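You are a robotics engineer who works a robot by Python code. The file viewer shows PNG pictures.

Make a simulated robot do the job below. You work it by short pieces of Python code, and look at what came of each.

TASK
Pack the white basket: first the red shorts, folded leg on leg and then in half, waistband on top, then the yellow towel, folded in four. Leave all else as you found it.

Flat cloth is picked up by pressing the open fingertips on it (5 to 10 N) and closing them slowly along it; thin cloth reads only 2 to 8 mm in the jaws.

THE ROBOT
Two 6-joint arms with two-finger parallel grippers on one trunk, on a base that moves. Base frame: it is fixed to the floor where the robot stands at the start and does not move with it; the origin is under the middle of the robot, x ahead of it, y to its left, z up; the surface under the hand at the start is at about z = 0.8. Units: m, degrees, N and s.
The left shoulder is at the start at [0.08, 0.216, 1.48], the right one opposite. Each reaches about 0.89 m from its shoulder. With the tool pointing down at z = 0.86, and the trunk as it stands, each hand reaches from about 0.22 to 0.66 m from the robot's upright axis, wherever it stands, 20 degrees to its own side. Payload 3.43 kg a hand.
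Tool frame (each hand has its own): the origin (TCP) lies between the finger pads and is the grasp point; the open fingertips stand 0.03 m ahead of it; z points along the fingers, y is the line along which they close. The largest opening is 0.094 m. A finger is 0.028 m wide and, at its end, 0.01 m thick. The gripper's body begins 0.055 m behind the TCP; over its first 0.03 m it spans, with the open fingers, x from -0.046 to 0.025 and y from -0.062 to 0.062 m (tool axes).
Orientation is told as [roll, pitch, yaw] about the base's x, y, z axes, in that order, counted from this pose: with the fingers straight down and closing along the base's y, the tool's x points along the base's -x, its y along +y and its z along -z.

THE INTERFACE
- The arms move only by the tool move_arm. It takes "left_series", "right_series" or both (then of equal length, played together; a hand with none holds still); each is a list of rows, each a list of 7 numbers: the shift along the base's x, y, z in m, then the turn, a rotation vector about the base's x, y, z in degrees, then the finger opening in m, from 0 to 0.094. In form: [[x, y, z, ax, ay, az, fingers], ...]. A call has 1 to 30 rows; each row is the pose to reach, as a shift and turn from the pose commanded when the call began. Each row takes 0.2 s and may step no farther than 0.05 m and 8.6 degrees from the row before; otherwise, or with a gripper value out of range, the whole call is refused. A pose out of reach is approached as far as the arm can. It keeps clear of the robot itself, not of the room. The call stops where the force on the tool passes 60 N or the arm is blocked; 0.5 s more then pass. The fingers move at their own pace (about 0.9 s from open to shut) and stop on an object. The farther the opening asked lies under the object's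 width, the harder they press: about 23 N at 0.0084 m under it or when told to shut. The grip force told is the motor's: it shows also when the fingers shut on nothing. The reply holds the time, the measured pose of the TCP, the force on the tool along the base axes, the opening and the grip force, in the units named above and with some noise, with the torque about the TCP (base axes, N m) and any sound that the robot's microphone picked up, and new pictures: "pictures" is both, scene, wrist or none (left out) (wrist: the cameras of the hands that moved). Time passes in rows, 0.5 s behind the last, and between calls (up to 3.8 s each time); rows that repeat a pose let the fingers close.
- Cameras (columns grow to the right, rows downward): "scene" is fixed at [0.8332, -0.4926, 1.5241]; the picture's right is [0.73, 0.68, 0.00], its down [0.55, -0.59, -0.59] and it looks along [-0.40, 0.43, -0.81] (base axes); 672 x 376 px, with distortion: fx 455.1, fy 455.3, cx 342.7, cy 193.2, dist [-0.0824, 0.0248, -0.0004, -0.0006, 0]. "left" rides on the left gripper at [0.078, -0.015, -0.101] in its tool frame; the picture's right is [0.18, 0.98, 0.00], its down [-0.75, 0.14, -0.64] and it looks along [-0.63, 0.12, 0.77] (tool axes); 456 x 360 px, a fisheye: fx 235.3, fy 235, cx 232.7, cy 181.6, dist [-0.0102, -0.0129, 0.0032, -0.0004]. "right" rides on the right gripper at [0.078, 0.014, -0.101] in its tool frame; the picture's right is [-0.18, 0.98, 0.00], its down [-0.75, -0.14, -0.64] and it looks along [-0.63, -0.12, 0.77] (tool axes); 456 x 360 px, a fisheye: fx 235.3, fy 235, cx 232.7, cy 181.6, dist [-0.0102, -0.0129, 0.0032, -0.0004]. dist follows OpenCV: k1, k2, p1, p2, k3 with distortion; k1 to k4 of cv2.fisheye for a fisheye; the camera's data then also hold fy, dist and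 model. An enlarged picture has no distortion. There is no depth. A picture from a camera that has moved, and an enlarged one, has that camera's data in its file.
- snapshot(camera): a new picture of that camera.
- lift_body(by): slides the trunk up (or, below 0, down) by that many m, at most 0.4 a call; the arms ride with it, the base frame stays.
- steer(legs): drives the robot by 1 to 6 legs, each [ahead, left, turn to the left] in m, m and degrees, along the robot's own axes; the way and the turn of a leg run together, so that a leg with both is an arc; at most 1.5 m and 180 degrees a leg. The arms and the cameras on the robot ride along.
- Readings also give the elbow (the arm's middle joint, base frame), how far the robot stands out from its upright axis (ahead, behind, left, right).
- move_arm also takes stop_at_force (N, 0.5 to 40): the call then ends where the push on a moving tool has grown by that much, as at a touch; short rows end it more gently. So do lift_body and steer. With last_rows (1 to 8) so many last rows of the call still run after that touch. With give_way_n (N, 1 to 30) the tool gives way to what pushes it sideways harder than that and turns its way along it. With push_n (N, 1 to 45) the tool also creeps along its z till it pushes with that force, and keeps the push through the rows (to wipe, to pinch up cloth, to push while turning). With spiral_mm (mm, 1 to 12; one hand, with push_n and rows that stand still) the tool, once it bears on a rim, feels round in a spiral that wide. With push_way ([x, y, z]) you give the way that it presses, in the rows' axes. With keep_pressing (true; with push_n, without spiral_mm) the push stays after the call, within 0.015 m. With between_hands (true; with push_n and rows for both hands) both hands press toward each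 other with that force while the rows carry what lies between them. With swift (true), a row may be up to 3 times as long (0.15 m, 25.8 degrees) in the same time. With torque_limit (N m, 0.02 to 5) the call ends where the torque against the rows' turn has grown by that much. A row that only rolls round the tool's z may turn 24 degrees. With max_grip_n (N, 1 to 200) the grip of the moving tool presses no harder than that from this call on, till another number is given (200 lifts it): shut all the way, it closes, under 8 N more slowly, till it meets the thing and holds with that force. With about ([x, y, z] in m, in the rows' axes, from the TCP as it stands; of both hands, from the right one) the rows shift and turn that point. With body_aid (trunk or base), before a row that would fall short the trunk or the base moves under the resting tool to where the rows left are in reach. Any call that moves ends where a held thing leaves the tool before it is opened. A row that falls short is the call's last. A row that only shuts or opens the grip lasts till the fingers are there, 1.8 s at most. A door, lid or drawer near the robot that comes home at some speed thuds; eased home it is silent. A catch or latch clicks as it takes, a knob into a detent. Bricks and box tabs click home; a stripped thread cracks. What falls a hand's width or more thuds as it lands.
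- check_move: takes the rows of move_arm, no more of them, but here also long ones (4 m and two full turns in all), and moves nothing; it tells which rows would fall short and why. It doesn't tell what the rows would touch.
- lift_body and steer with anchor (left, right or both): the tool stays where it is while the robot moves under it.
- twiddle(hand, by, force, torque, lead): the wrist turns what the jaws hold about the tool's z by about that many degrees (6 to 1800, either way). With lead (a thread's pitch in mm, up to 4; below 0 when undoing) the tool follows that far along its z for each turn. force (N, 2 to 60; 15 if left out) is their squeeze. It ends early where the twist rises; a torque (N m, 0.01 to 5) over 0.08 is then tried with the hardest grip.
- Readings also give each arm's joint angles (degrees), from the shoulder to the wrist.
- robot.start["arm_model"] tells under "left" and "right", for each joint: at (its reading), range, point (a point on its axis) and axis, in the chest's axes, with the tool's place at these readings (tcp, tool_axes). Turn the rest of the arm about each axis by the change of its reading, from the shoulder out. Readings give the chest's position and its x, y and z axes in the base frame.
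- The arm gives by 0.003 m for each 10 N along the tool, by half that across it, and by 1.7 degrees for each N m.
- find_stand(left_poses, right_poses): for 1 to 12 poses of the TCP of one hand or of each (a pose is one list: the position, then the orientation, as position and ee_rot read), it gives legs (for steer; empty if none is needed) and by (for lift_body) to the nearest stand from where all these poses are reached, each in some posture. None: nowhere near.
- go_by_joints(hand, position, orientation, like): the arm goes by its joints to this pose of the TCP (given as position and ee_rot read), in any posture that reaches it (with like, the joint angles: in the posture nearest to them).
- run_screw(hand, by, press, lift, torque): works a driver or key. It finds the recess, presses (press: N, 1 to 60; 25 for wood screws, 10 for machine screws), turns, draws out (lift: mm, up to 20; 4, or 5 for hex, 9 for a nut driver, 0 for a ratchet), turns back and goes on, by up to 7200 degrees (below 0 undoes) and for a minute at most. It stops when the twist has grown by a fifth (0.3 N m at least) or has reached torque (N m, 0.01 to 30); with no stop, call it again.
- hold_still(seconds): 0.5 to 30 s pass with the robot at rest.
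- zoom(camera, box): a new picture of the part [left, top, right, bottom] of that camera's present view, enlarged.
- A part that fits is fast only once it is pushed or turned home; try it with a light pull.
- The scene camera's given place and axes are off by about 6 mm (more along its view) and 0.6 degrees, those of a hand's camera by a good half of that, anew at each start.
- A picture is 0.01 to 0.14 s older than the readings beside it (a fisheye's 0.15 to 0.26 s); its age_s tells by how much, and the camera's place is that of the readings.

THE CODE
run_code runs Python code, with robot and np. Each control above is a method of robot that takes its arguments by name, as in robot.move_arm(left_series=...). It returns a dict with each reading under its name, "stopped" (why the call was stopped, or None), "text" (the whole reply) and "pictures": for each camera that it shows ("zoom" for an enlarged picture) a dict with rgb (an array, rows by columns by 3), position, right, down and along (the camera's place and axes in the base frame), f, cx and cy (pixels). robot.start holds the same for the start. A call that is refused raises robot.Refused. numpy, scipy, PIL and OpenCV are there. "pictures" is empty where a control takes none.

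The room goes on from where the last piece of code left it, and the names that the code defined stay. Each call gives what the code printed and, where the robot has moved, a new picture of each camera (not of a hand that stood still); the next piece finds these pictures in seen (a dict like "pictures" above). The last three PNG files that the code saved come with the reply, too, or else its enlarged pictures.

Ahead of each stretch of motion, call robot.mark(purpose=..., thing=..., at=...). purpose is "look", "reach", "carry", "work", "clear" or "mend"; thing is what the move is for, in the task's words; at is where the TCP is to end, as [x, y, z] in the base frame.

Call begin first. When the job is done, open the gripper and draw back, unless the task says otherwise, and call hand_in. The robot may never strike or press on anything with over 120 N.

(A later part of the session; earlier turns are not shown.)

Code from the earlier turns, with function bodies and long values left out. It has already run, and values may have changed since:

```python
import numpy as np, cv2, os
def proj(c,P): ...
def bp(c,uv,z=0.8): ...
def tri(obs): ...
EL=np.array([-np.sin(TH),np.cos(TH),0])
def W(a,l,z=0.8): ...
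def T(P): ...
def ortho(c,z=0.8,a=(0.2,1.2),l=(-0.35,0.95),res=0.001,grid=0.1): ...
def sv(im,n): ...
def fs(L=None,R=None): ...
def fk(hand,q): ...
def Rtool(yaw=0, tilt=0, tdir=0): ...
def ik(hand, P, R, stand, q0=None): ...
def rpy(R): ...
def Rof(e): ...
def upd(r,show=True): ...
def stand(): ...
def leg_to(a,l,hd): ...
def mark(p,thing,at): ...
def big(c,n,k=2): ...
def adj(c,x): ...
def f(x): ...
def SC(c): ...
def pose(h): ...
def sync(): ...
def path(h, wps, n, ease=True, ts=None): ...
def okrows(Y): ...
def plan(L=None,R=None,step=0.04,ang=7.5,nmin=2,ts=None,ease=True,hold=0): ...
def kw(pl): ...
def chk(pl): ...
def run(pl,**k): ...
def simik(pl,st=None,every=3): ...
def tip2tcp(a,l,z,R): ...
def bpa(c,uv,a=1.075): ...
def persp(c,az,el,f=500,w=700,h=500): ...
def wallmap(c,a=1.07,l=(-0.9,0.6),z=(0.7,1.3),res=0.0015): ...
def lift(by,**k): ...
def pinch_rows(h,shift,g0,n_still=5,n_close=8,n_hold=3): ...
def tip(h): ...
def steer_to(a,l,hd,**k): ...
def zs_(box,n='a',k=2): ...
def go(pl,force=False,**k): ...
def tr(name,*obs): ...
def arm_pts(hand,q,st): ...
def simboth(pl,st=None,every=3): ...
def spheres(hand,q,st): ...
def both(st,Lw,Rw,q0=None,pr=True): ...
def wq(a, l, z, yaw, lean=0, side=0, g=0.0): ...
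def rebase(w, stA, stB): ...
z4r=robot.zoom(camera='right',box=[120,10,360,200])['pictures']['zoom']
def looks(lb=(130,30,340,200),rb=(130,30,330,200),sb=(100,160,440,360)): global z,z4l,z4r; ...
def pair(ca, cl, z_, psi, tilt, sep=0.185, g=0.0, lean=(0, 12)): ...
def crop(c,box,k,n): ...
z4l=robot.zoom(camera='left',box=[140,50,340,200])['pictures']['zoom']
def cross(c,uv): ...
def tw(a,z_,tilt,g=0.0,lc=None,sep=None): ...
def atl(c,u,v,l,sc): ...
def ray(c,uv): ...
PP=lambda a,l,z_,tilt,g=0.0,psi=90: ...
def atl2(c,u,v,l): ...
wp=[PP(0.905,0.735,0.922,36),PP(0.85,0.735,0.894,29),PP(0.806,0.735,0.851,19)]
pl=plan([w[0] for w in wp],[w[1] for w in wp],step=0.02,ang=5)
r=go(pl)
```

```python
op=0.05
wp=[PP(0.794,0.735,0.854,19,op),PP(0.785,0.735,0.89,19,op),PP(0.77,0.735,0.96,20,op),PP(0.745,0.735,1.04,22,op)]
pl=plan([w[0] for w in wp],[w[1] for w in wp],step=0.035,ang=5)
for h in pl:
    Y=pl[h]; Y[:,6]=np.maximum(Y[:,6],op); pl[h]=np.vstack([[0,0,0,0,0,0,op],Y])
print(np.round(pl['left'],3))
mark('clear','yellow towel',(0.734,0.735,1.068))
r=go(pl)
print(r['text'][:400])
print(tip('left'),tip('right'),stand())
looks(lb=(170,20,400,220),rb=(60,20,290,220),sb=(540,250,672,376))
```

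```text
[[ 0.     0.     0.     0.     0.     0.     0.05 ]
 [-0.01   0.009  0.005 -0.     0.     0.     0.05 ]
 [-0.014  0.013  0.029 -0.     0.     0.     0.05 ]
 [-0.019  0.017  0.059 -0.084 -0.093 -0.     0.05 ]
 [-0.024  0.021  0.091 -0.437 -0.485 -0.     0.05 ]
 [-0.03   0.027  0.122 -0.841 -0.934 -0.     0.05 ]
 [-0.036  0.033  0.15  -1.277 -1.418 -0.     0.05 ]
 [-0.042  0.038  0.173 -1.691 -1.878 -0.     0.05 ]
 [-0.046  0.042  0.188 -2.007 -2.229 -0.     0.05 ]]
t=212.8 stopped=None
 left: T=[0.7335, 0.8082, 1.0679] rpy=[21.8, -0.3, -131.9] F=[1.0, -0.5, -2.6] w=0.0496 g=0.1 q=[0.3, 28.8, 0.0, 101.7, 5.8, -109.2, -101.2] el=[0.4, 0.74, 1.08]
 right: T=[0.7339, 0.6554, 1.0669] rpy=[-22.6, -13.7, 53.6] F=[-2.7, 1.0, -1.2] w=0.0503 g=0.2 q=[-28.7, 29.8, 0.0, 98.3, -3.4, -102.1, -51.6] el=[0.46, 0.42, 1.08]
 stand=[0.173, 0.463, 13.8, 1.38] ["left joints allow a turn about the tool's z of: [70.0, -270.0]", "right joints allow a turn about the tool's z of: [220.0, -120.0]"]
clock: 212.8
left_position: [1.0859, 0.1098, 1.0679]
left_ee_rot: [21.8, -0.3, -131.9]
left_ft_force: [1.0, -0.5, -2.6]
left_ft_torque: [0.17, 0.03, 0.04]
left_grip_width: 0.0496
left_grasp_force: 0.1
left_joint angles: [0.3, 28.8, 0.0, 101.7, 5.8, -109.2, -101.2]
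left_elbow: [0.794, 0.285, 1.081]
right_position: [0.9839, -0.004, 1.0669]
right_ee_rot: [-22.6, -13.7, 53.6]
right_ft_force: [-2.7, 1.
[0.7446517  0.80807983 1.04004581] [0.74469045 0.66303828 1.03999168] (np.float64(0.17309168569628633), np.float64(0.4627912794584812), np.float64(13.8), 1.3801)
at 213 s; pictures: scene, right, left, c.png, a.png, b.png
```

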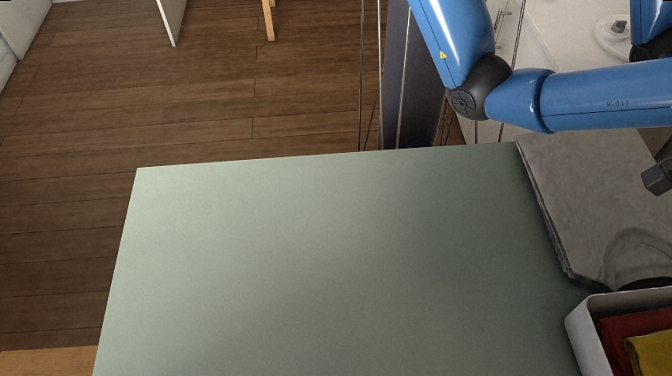

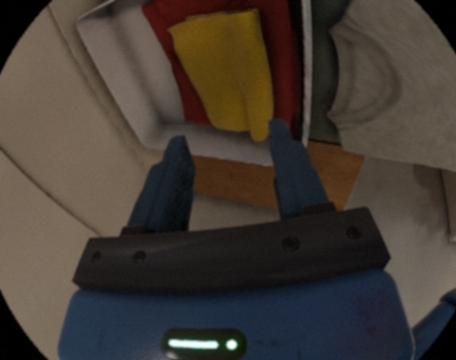

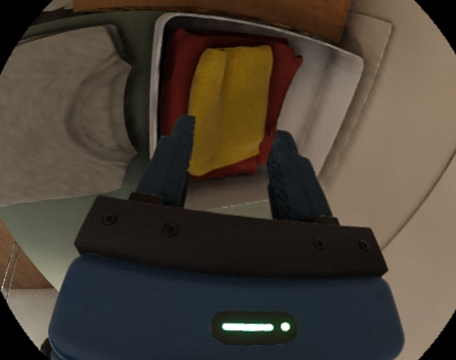

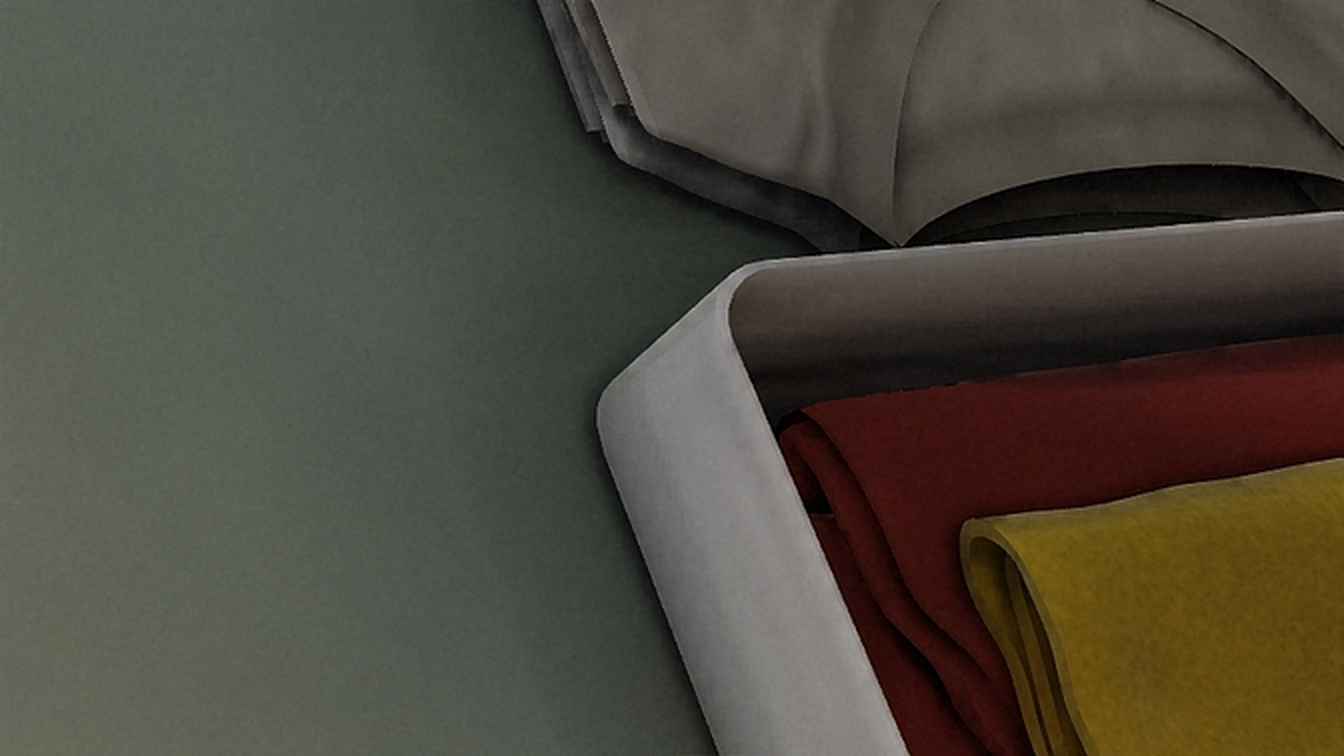

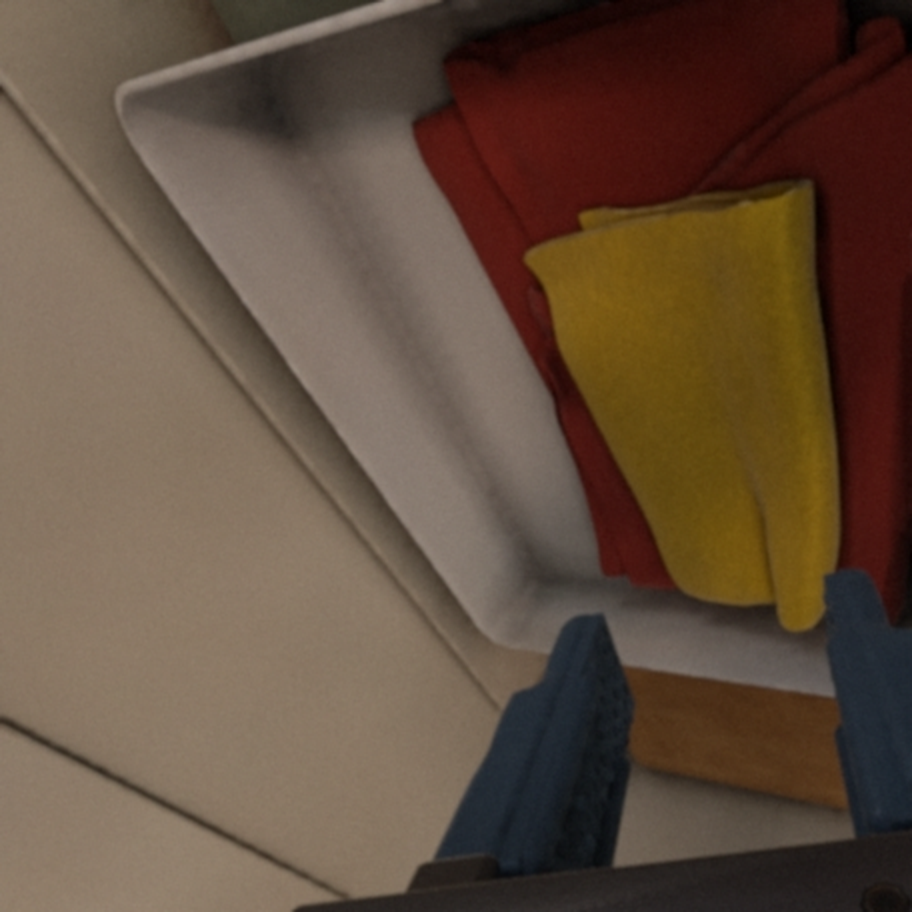

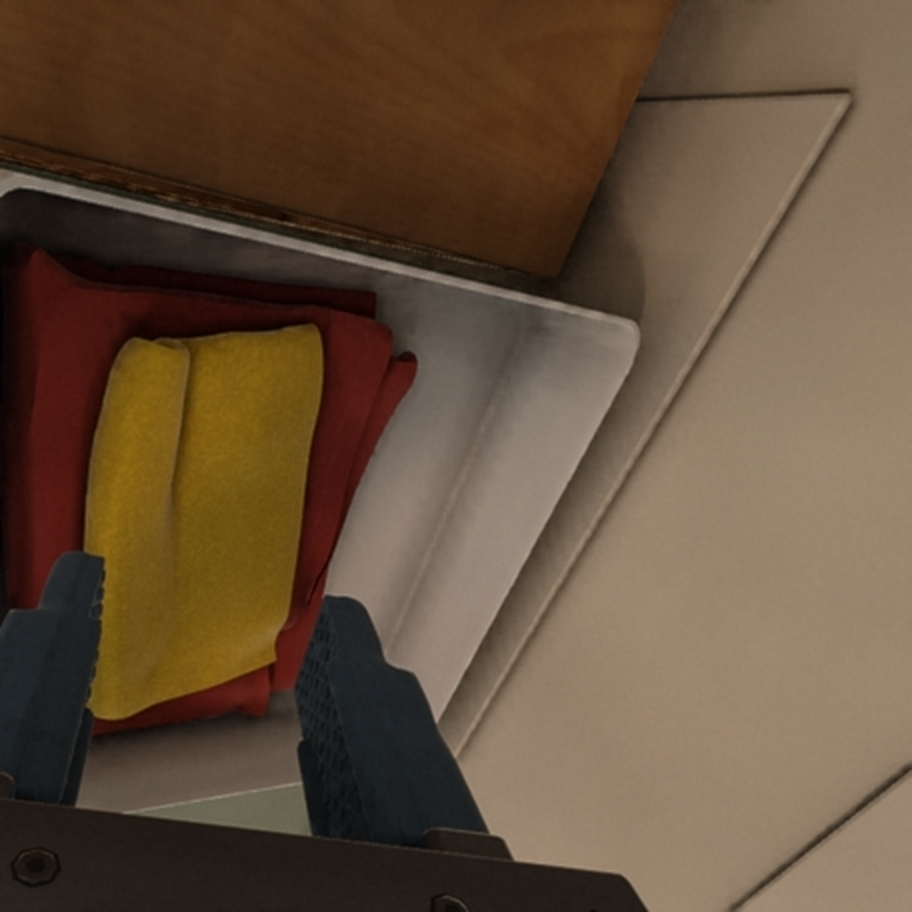

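```python
zl=robot.zoom(camera='left',box=[170,30,290,180])['pictures']['zoom']
zr=robot.zoom(camera='right',box=[155,0,295,150])['pictures']['zoom']
big(zl,'a'); big(zr,'b')
o1=ortho(seen['left'],z=0.84,a=(0.69,1.07),l=(0.54,0.90),res=0.0006,grid=0.05); o2=ortho(seen['right'],z=0.84,a=(0.69,1.07),l=(0.54,0.90),res=0.0006,grid=0.05)
from PIL import Image
im=np.clip(np.hstack([o1,o2]).astype(float)*1.5,0,255).astype(np.uint8)
Image.fromarray(im).save('c.png')
```

```text
at 213 s; pictures: a.png, b.png, c.png
```

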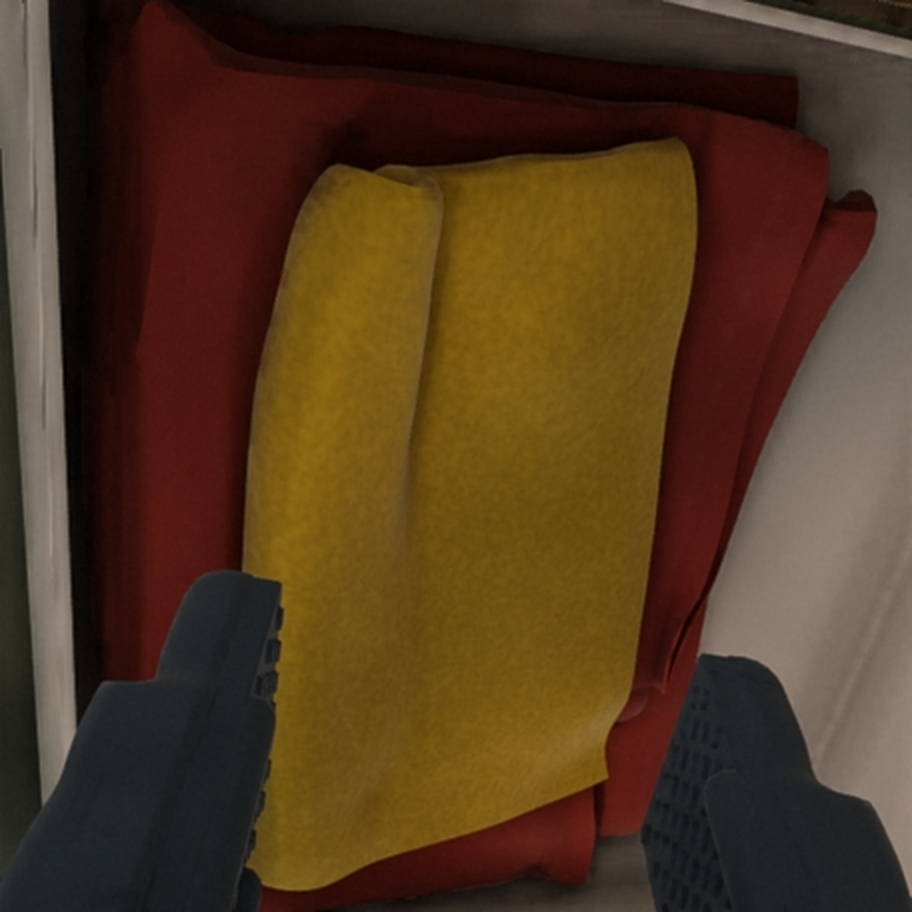

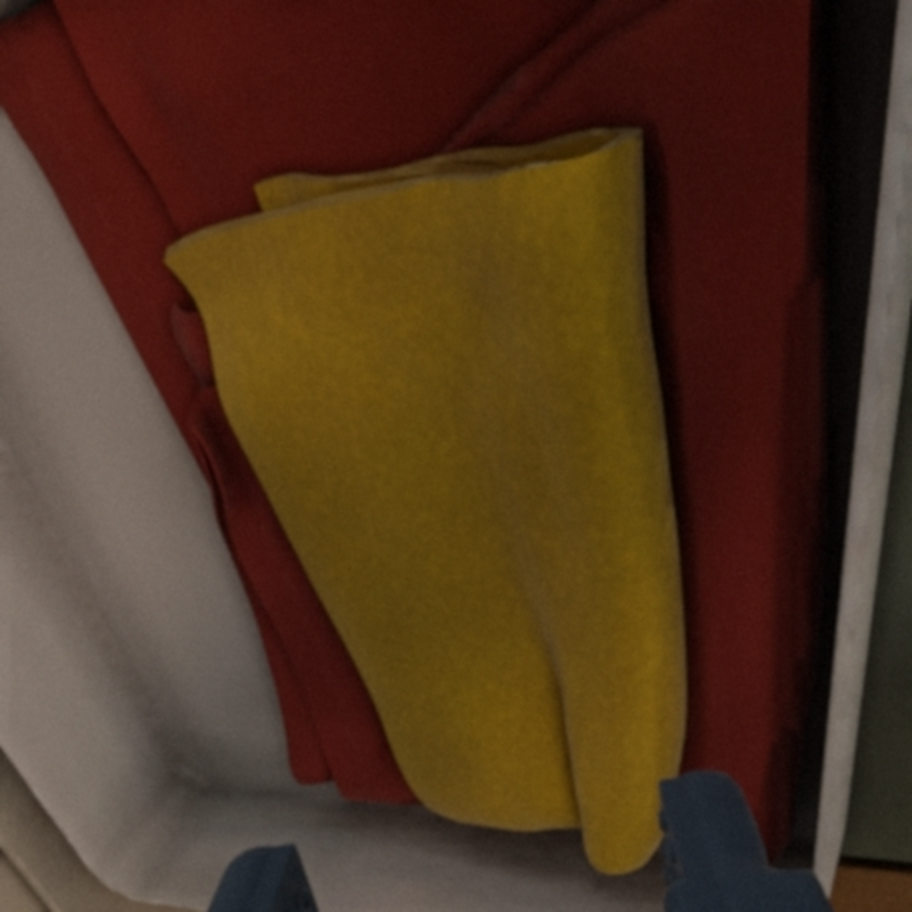

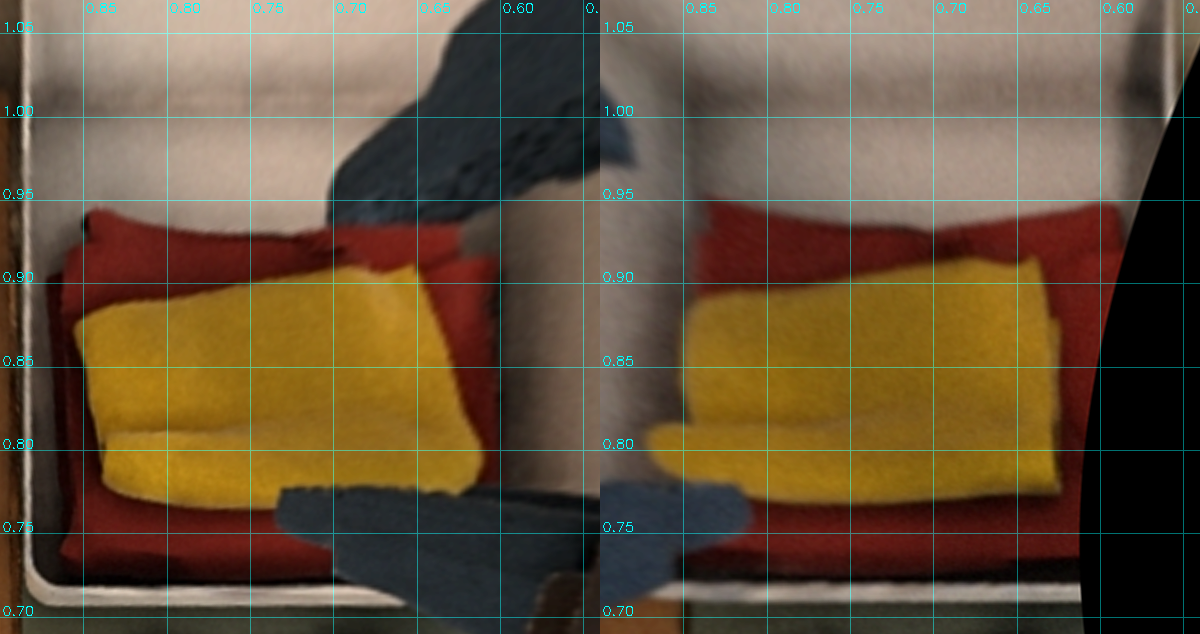

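```python
def epi(name,cA,uvA,cB,zs=(0.83,0.84,0.85,0.86,0.87,0.88)):
    o=[]
    for zz in zs:
        P=bp(cA,(uvA[0]/2-0.25,uvA[1]/2-0.25),zz); o.append((zz,T(P)[:2].round(3).tolist(),((proj(cB,P)+0.25)*2).round().astype(int).tolist()))
    print(name,*o,sep='\n  ')
print(zl['rgb'].shape)
epi('ridge tip',zl,(415,186),zr)
epi('ridge near corner',zl,(335,165),zr)
epi('flat left edge',zl,(560,153),zr)
epi('far left corner',zl,(682,140),zr)
tr('far right corner',(zl,(606,778)),(zr,(165,258)))
epi('near right',zr,(640,130),zl)
zl2=robot.zoom(camera='left',box=[190,32,266,92])['pictures']['zoom']
zr2=robot.zoom(camera='right',box=[210,85,286,150])['pictures']['zoom']
for c,n in ((zl2,'a'),(zr2,'b')):
    Image.fromarray(np.clip(cv2.resize(c['rgb'],None,fx=2,fy=2,interpolation=cv2.INTER_CUBIC).astype(float)*1.7,0,255).astype(np.uint8)).save(n+'.png')
```

```text
(456, 456, 3)
ridge tip
  (0.83, [0.807, 0.834], [602, 790])
  (0.84, [0.803, 0.836], [604, 810])
  (0.85, [0.8, 0.838], [607, 831])
  (0.86, [0.796, 0.839], [610, 853])
  (0.87, [0.792, 0.841], [613, 875])
  (0.88, [0.788, 0.842], [615, 897])
ridge near corner
  (0.83, [0.786, 0.836], [652, 798])
  (0.84, [0.783, 0.838], [654, 819])
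  (0.85, [0.779, 0.839], [656, 840])
  (0.86, [0.776, 0.841], [658, 861])
  (0.87, [0.773, 0.843], [660, 883])
  (0.88, [0.77, 0.844], [661, 906])
flat left edge
  (0.83, [0.846, 0.847], [520, 804])
  (0.84, [0.841, 0.848], [524, 823])
  (0.85, [0.836, 0.849], [528, 843])
  (0.86, [0.831, 0.85], [532, 863])
  (0.87, [0.826, 0.852], [536, 883])
  (0.88, [0.821, 0.853], [541, 905])
far left corner
  (0.83, [0.881, 0.854], [450, 809])
  (0.84, [0.875, 0.855], [455, 828])
  (0.85, [0.869, 0.856], [460, 846])
  (0.86, [0.863, 0.857], [466, 866])
  (0.87, [0.857, 0.858], [471, 886])
  (0.88, [0.85, 0.859], [477, 906])
far right corner [0.9219 0.6426 0.8291] [[1.2, 0.5], [1.7, -0.6]]
near right
  (0.83, [0.776, 0.628], [244, 840])
  (0.84, [0.773, 0.625], [242, 863])
  (0.85, [0.77, 0.623], [240, 887])
  (0.86, [0.768, 0.621], [239, 912])
  (0.87, [0.765, 0.618], [237, 938])
  (0.88, [0.762, 0.616], [235, 964])
at 213 s; pictures: a.png, b.png
```

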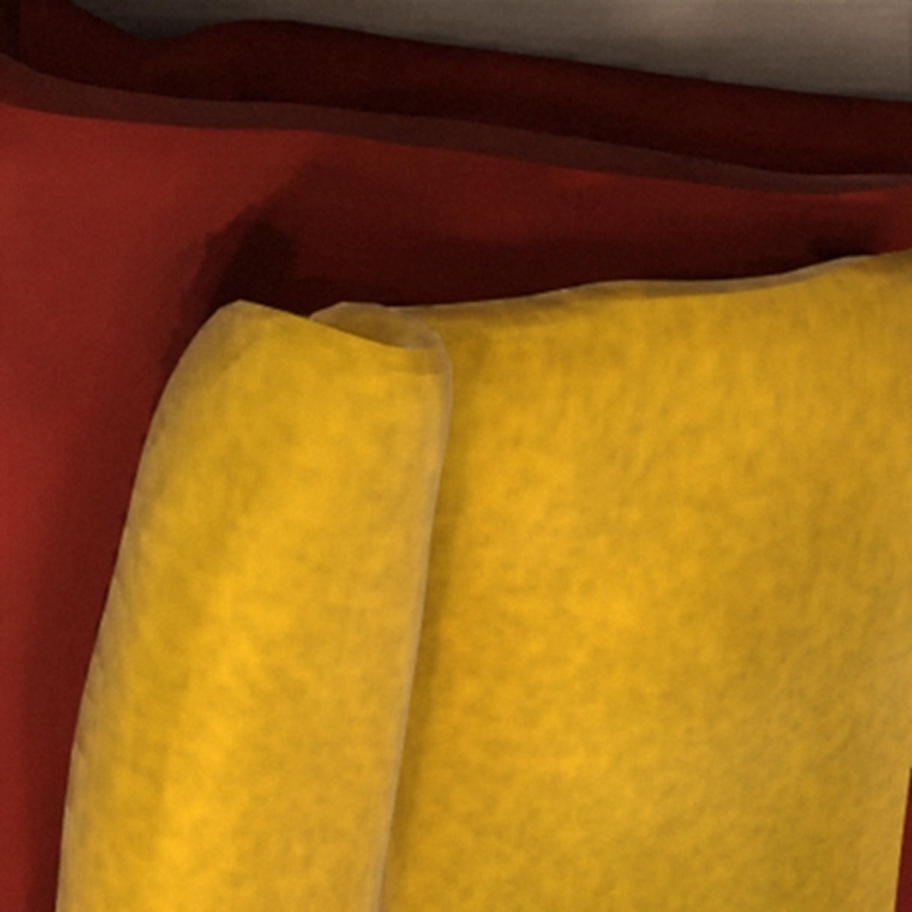

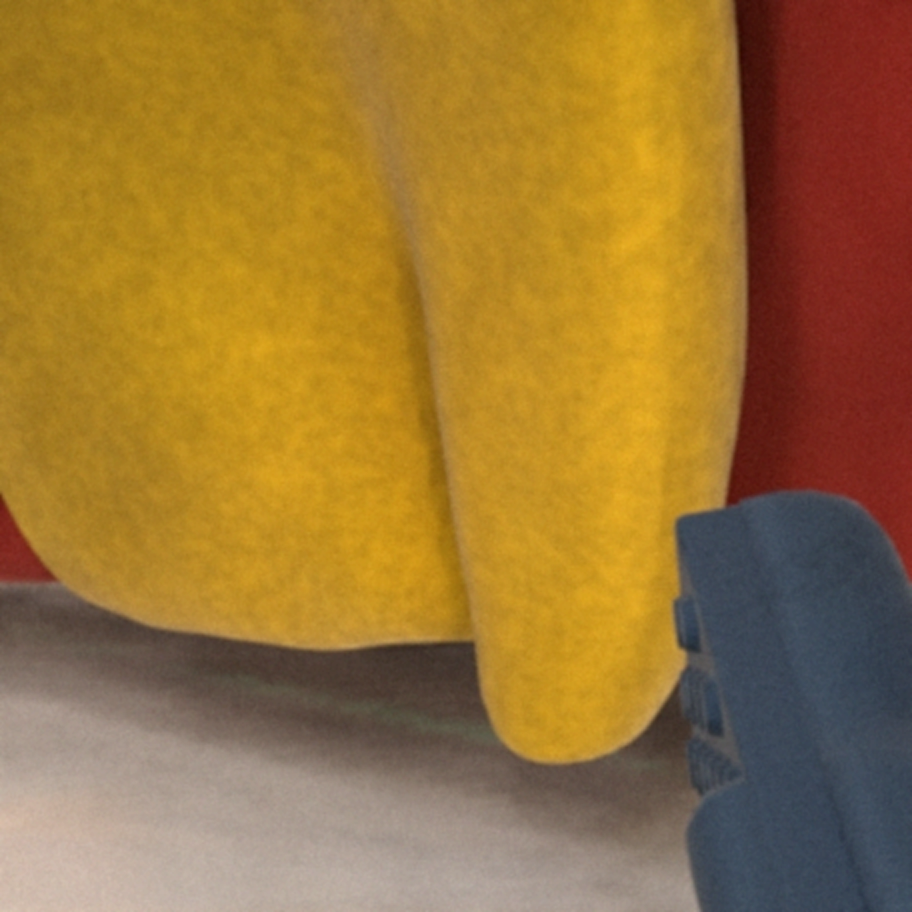

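```python
LP=lambda a,z_,tilt,g=0.0,l=0.812: PP(a,l-0.072,z_,tilt,g)[0]
wp=[LP(0.80,0.96,22,0.01),LP(0.832,0.885,21),LP(0.828,0.853,20),LP(0.80,0.850,17),LP(0.772,0.849,12)]
ts=np.array([0,0.22,0.44,0.60,0.80,1.0])
pl=plan(wp,None,step=0.04,ang=6,ts=ts,nmin=13)
print(np.round(pl['left'],3)); print(robot.check_move(**kw(pl))['text'])
pb={'left':pl['left'],'right':np.zeros_like(pl['left'])}; simboth(pb)
```

```text
[[ 1.100e-02 -8.000e-03 -1.700e-02 -0.000e+00  0.000e+00  0.000e+00
   3.900e-02]
 [ 2.400e-02 -1.700e-02 -3.900e-02 -0.000e+00  0.000e+00  0.000e+00
   2.600e-02]
 [ 3.800e-02 -2.800e-02 -6.500e-02 -0.000e+00  0.000e+00  0.000e+00
   1.400e-02]
 [ 5.000e-02 -3.800e-02 -9.500e-02  4.000e-02  4.500e-02  0.000e+00
   7.000e-03]
 [ 6.300e-02 -5.000e-02 -1.290e-01  3.280e-01  3.640e-01  0.000e+00
   2.000e-03]
 [ 6.800e-02 -5.500e-02 -1.570e-01  7.070e-01  7.850e-01  0.000e+00
   0.000e+00]
 [ 6.700e-02 -5.400e-02 -1.810e-01  1.081e+00  1.201e+00  0.000e+00
   0.000e+00]
 [ 6.300e-02 -5.000e-02 -1.880e-01  1.667e+00  1.852e+00 -0.000e+00
   0.000e+00]
 [ 5.300e-02 -4.100e-02 -1.890e-01  2.595e+00  2.882e+00  0.000e+00
   0.000e+00]
 [ 4.400e-02 -3.300e-02 -1.890e-01  3.630e+00  4.032e+00  0.000e+00
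   0.000e+00]
 [ 3.700e-02 -2.700e-02 -1.890e-01  4.737e+00  5.261e+00  0.000e+00
   0.000e+00]
 [ 3.100e-02 -2.200e-02 -1.890e-01  5.802e+00  6.443e+00  0.000e+00
   0.000e+00]
 [ 2.700e-02 -1.800e-02 -1.890e-01  6.691e+00  7.431e+00  0.000e+00
   0.000e+00]]
every row is in reach
[0.17, 0.46, 13.8, 1.38] err 0.0 0.0 clr 0.072 17 22 [0, 31, 0, 85, 5, -94, -102] [-29, 30, 0, 98, -3, -102, -52] el [0.41, 0.74, 1.09] [0.46, 0.42, 1.09]
[0.17, 0.46, 13.8, 1.38] err 0.0 0.0 clr 0.072 14 22 [-1, 36, 0, 60, 5, -75, -103] [-29, 30, 0, 98, -3, -102, -52] el [0.44, 0.74, 1.11] [0.46, 0.42, 1.09]
[0.17, 0.46, 13.8, 1.38] err 0.0 0.0 clr 0.076 17 26 [-1, 34, 0, 58, 4, -74, -103] [-29, 30, 0, 98, -3, -102, -52] el [0.43, 0.74, 1.1] [0.46, 0.42, 1.09]
[0.17, 0.46, 13.8, 1.38] err 0.0 0.0 clr 0.077 17 25 [-1, 31, 0, 63, 3, -82, -103] [-29, 30, 0, 98, -3, -102, -52] el [0.41, 0.74, 1.09] [0.46, 0.42, 1.09]
[0.17, 0.46, 13.8, 1.38] err 0.0 0.0 clr 0.077 17 25 [-1, 31, 0, 64, 3, -83, -103] [-29, 30, 0, 98, -3, -102, -52] el [0.41, 0.74, 1.09] [0.46, 0.42, 1.09]
at 213 s; pictures: scene
```

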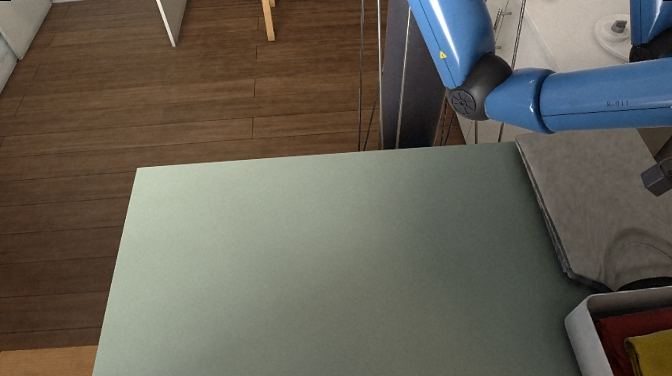

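```python
pl['left'][:,6]=0.0
mark('mend','yellow towel',(0.766,0.812,0.878))
r=go(pl)
print(r['text'][:300])
print(tip('left'),tip('right'))
looks(lb=(150,40,350,200),rb=(155,0,325,170),sb=(540,250,672,376))
```

```text
t=215.7 stopped=None
 left: T=[0.7656, 0.8129, 0.8785] rpy=[12.2, 0.0, -132.1] F=[1.7, -2.1, -1.1] w=0.0 g=17.4 q=[-1.1, 30.7, 0.0, 64.4, 2.7, -83.2, -103.1] el=[0.41, 0.74, 1.09]
 right: T=[0.7341, 0.6555, 1.0666] rpy=[-22.5, -13.7, 53.6] F=[-1.7, 1.7, 1.7] w=0.0503 g=0.1 q=[-28.7, 29.8, 0.0, 98.2, -3.3, -102.0, -51.6] el=[0.46, 0.42, 1.08]
 stand=[0.173, 0.463, 13.8, 1.38] ["left joints allow a turn about the tool's z of: [70.0, -270.0]"]
clock: 215.7
left_position: [1.1129, 0.0918, 0.8785]
left_ee_rot: [12.2, 0.0, -132.1]
left_ft_force: [1.7, -2.1, -1.1]
left_ft_torque: [0.32, 0.09, 0.14]
left_grip_width: 0.0
left_grasp_force: 17.4
left_joint angles: [-1.1, 30.7, 0.0, 64.4, 2.7, -83.2, -103.1]
left_elbow: [0.801, 0.276, 1.088]
right
[0.77195942 0.81288508 0.84917752] [0.74493172 0.66316472 1.03967217]
at 216 s; pictures: scene, left, c.png, a.png, b.png
```

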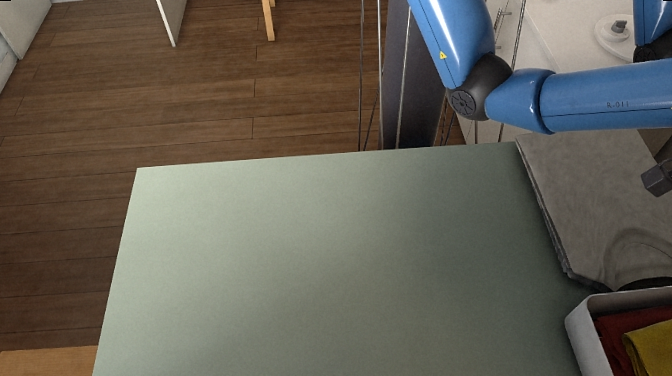

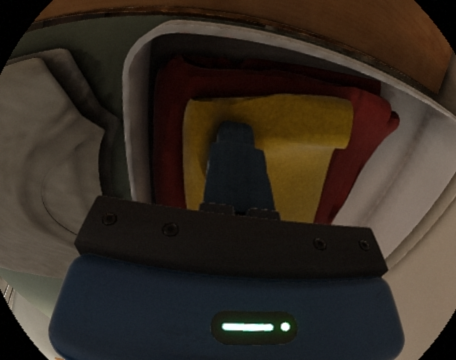

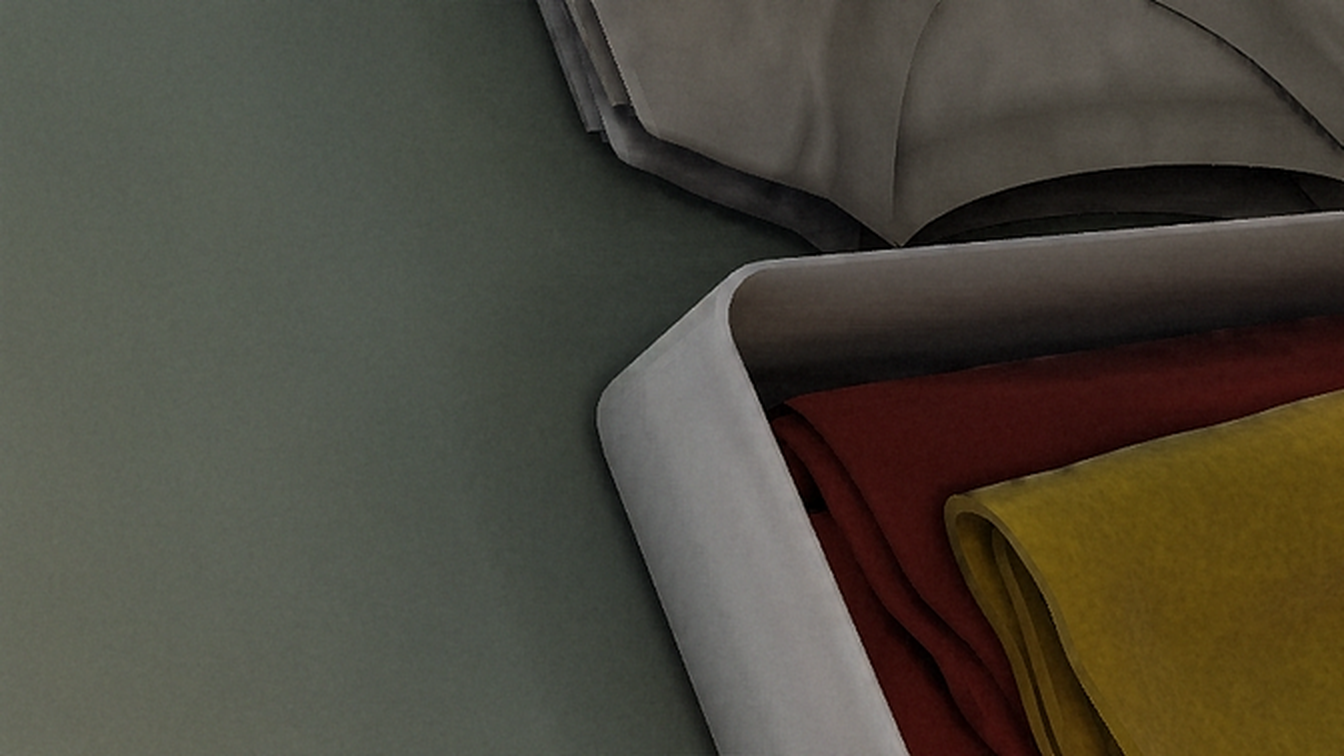

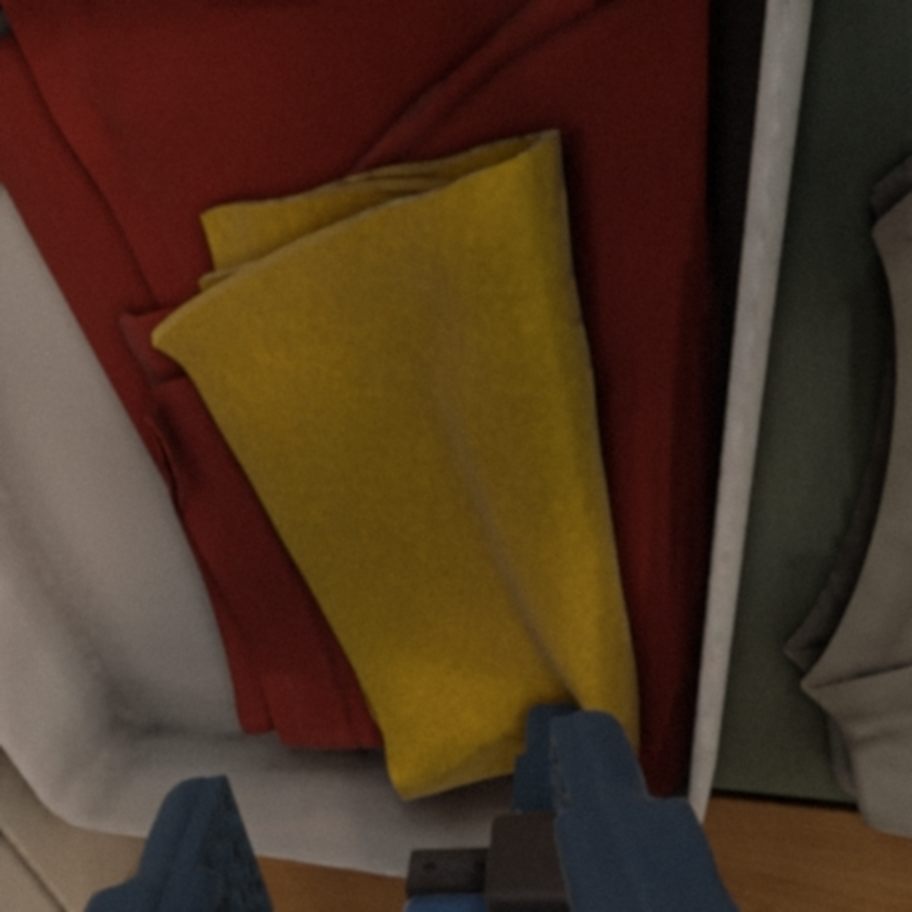

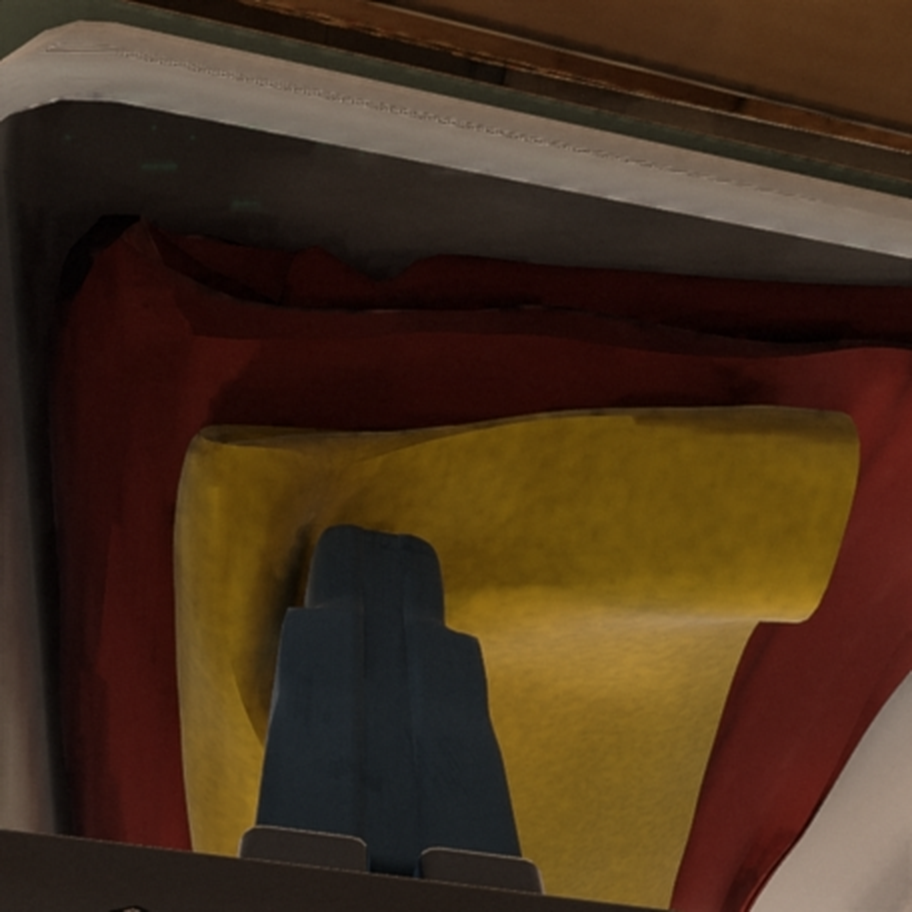

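```python
wp=[LP(0.770,0.885,13,0.0),LP(0.76,0.96,17,0.04),LP(0.745,1.04,22,0.06)]
pl=plan(wp,None,step=0.04,ang=6)
mark('clear','yellow towel',(0.734,0.812,1.068))
r=go(pl)
print(r['text'][:300])
zl=robot.zoom(camera='left',box=[160,30,300,180])['pictures']['zoom']
zr=robot.zoom(camera='right',box=[155,0,305,150])['pictures']['zoom']
big(zl,'a'); big(zr,'b')
sl=robot.snapshot(camera='left')['pictures']['left']; sr=robot.snapshot(camera='right')['pictures']['right']
o1=ortho(sl,z=0.84,a=(0.69,1.07),l=(0.54,0.90),res=0.0006,grid=0.05); o2=ortho(sr,z=0.84,a=(0.69,1.07),l=(0.54,0.90),res=0.0006,grid=0.05)
Image.fromarray(np.clip(np.hstack([o1,o2]).astype(float)*1.5,0,255).astype(np.uint8)).save('c.png')
```

```text
t=218.2 stopped=None
 left: T=[0.7334, 0.8128, 1.0679] rpy=[22.1, -0.1, -131.9] F=[1.3, -0.2, -2.1] w=0.0607 g=0.1 q=[0.7, 28.8, 0.0, 101.7, 5.8, -108.9, -101.7] el=[0.4, 0.75, 1.08]
 right: T=[0.7341, 0.6556, 1.0666] rpy=[-22.5, -13.7, 53.6] F=[-1.7, 1.7, 1.7] w=0.0503 g=0.0 q=[-28.7, 29.8, 0.0, 98.2, -3.3, -102.0, -51.6] el=[0.46, 0.42, 1.08]
 stand=[0.173, 0.463, 13.8, 1.38] ["left joints allow a turn about the tool's z of: [70.0, -270.0]"]
clock: 218.2
left_position: [1.0889, 0.1133, 1.0679]
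left_ee_rot: [22.1, -0.1, -131.9]
left_ft_force: [1.3, -0.2, -2.1]
left_ft_torque: [0.04, 0.17, -0.1]
left_grip_width: 0.0607
left_grasp_force: 0.1
left_joint angles: [0.7, 28.8, 0.0, 101.7, 5.8, -108.9, -101.7]
left_elbow: [0.795, 0.287, 1.08]
ri
at 218 s; pictures: scene, left, a.png, b.png, c.png
```

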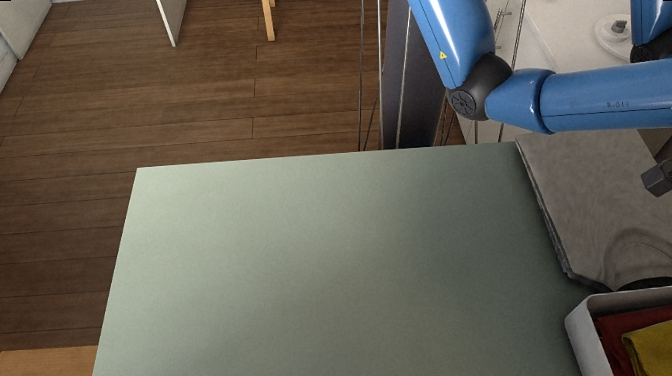

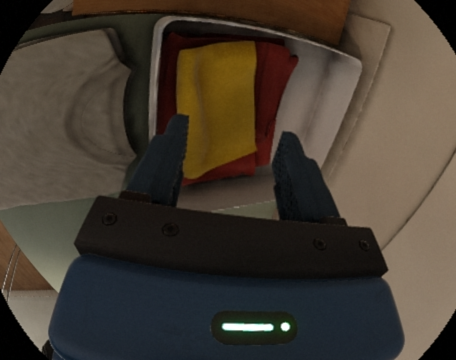

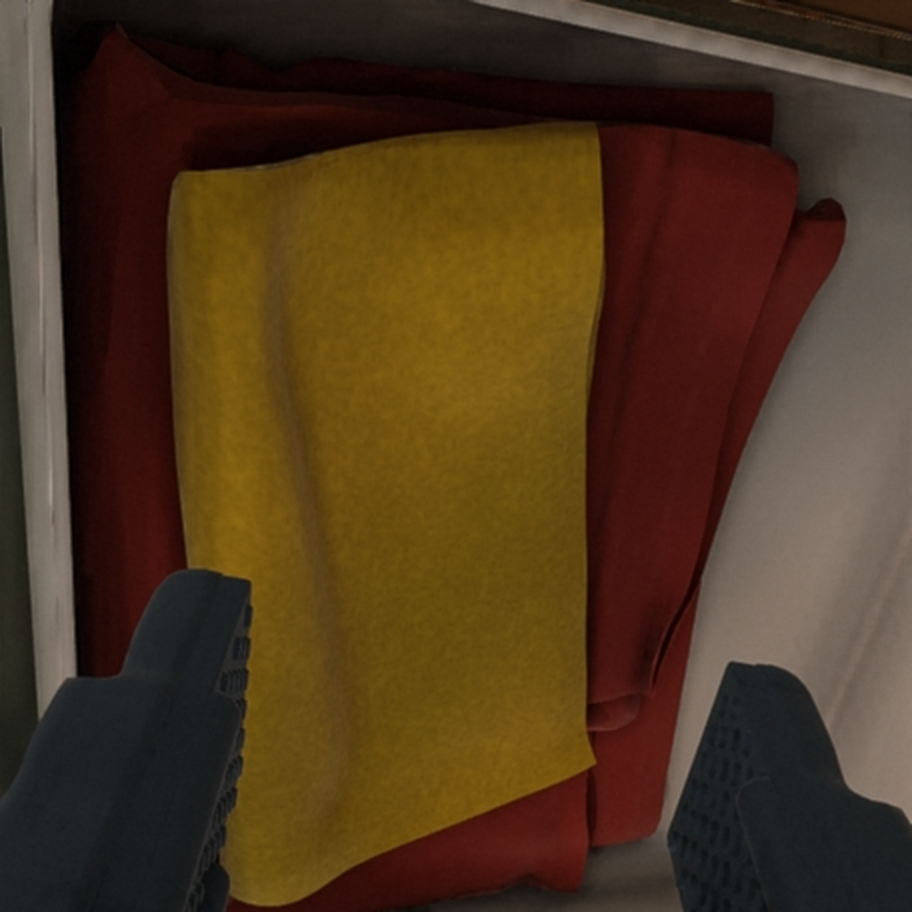

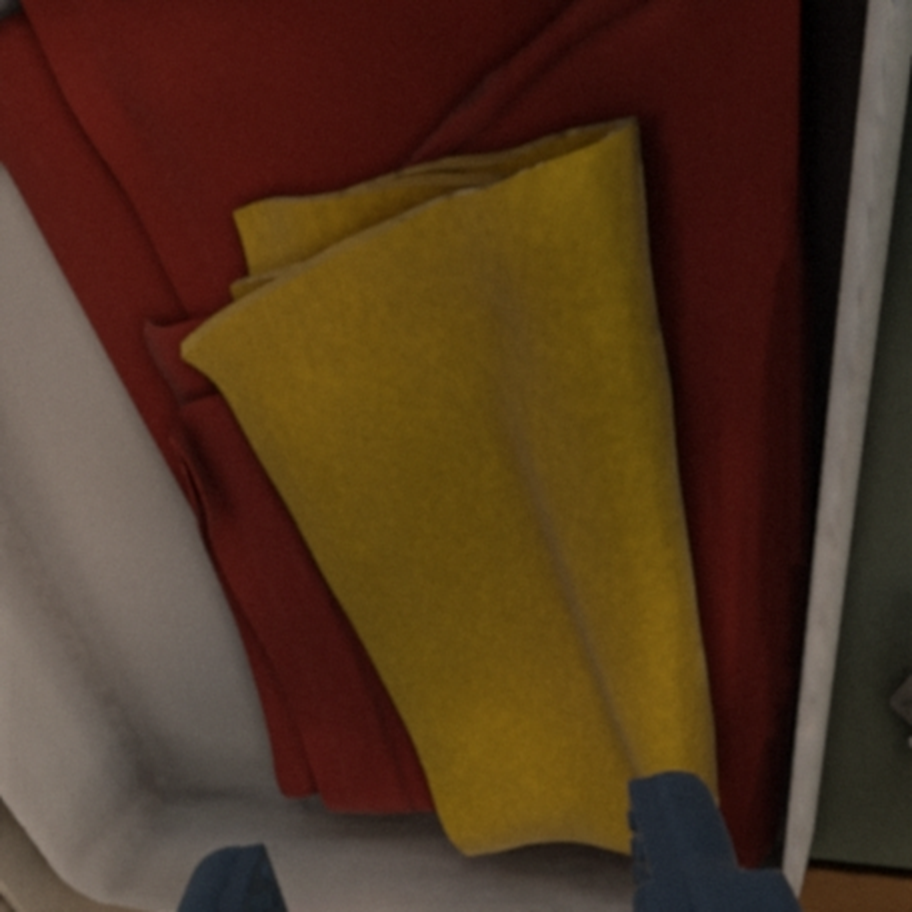

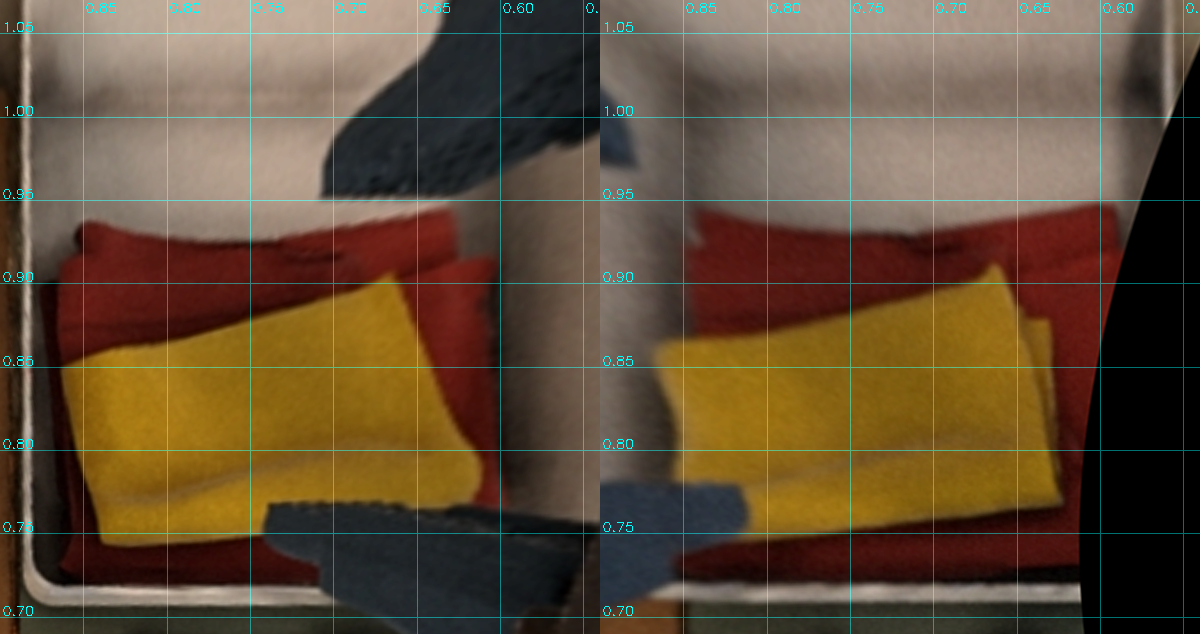

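```python
tr('top corner',(zl,(596,764)),(zr,(183,351)))
tr('far left top corner',(zl,(597,123)),(zr,(466,855)))
for n,uv,zz in (('bottom corner',(235,212),0.822),('2nd corner',(232,287),0.826),('near right',(636,119),0.84)):
    print(n,T(bp(zr,(uv[0]/2-.25,uv[1]/2-.25),zz)).round(3))
print('near left',T(bp(zl,(180/2,173/2),0.845)).round(3))
zr2=robot.zoom(camera='right',box=[170,5,246,81])['pictures']['zoom']
zl2=robot.zoom(camera='left',box=[195,25,271,101])['pictures']['zoom']
zs2=robot.zoom(camera='scene',box=[590,310,672,376])['pictures']['zoom']
for c,n in ((zl2,'a'),(zr2,'b'),(zs2,'c')):
    Image.fromarray(np.clip(cv2.resize(c['rgb'],None,fx=2,fy=2,interpolation=cv2.INTER_CUBIC).astype(float)*1.8,0,255).astype(np.uint8)).save(n+'.png')
```

```text
top corner [0.9091 0.6638 0.8395] [[0.8, 0.2], [1.0, -0.3]]
far left top corner [0.8514 0.8632 0.8444] [[5.5, 1.5], [3.2, -0.7]]
bottom corner [0.889 0.637 0.822]
2nd corner [0.895 0.653 0.826]
near right [0.767 0.624 0.84 ]
near left [0.745 0.84  0.845]
at 218 s; pictures: a.png, b.png, c.png
```

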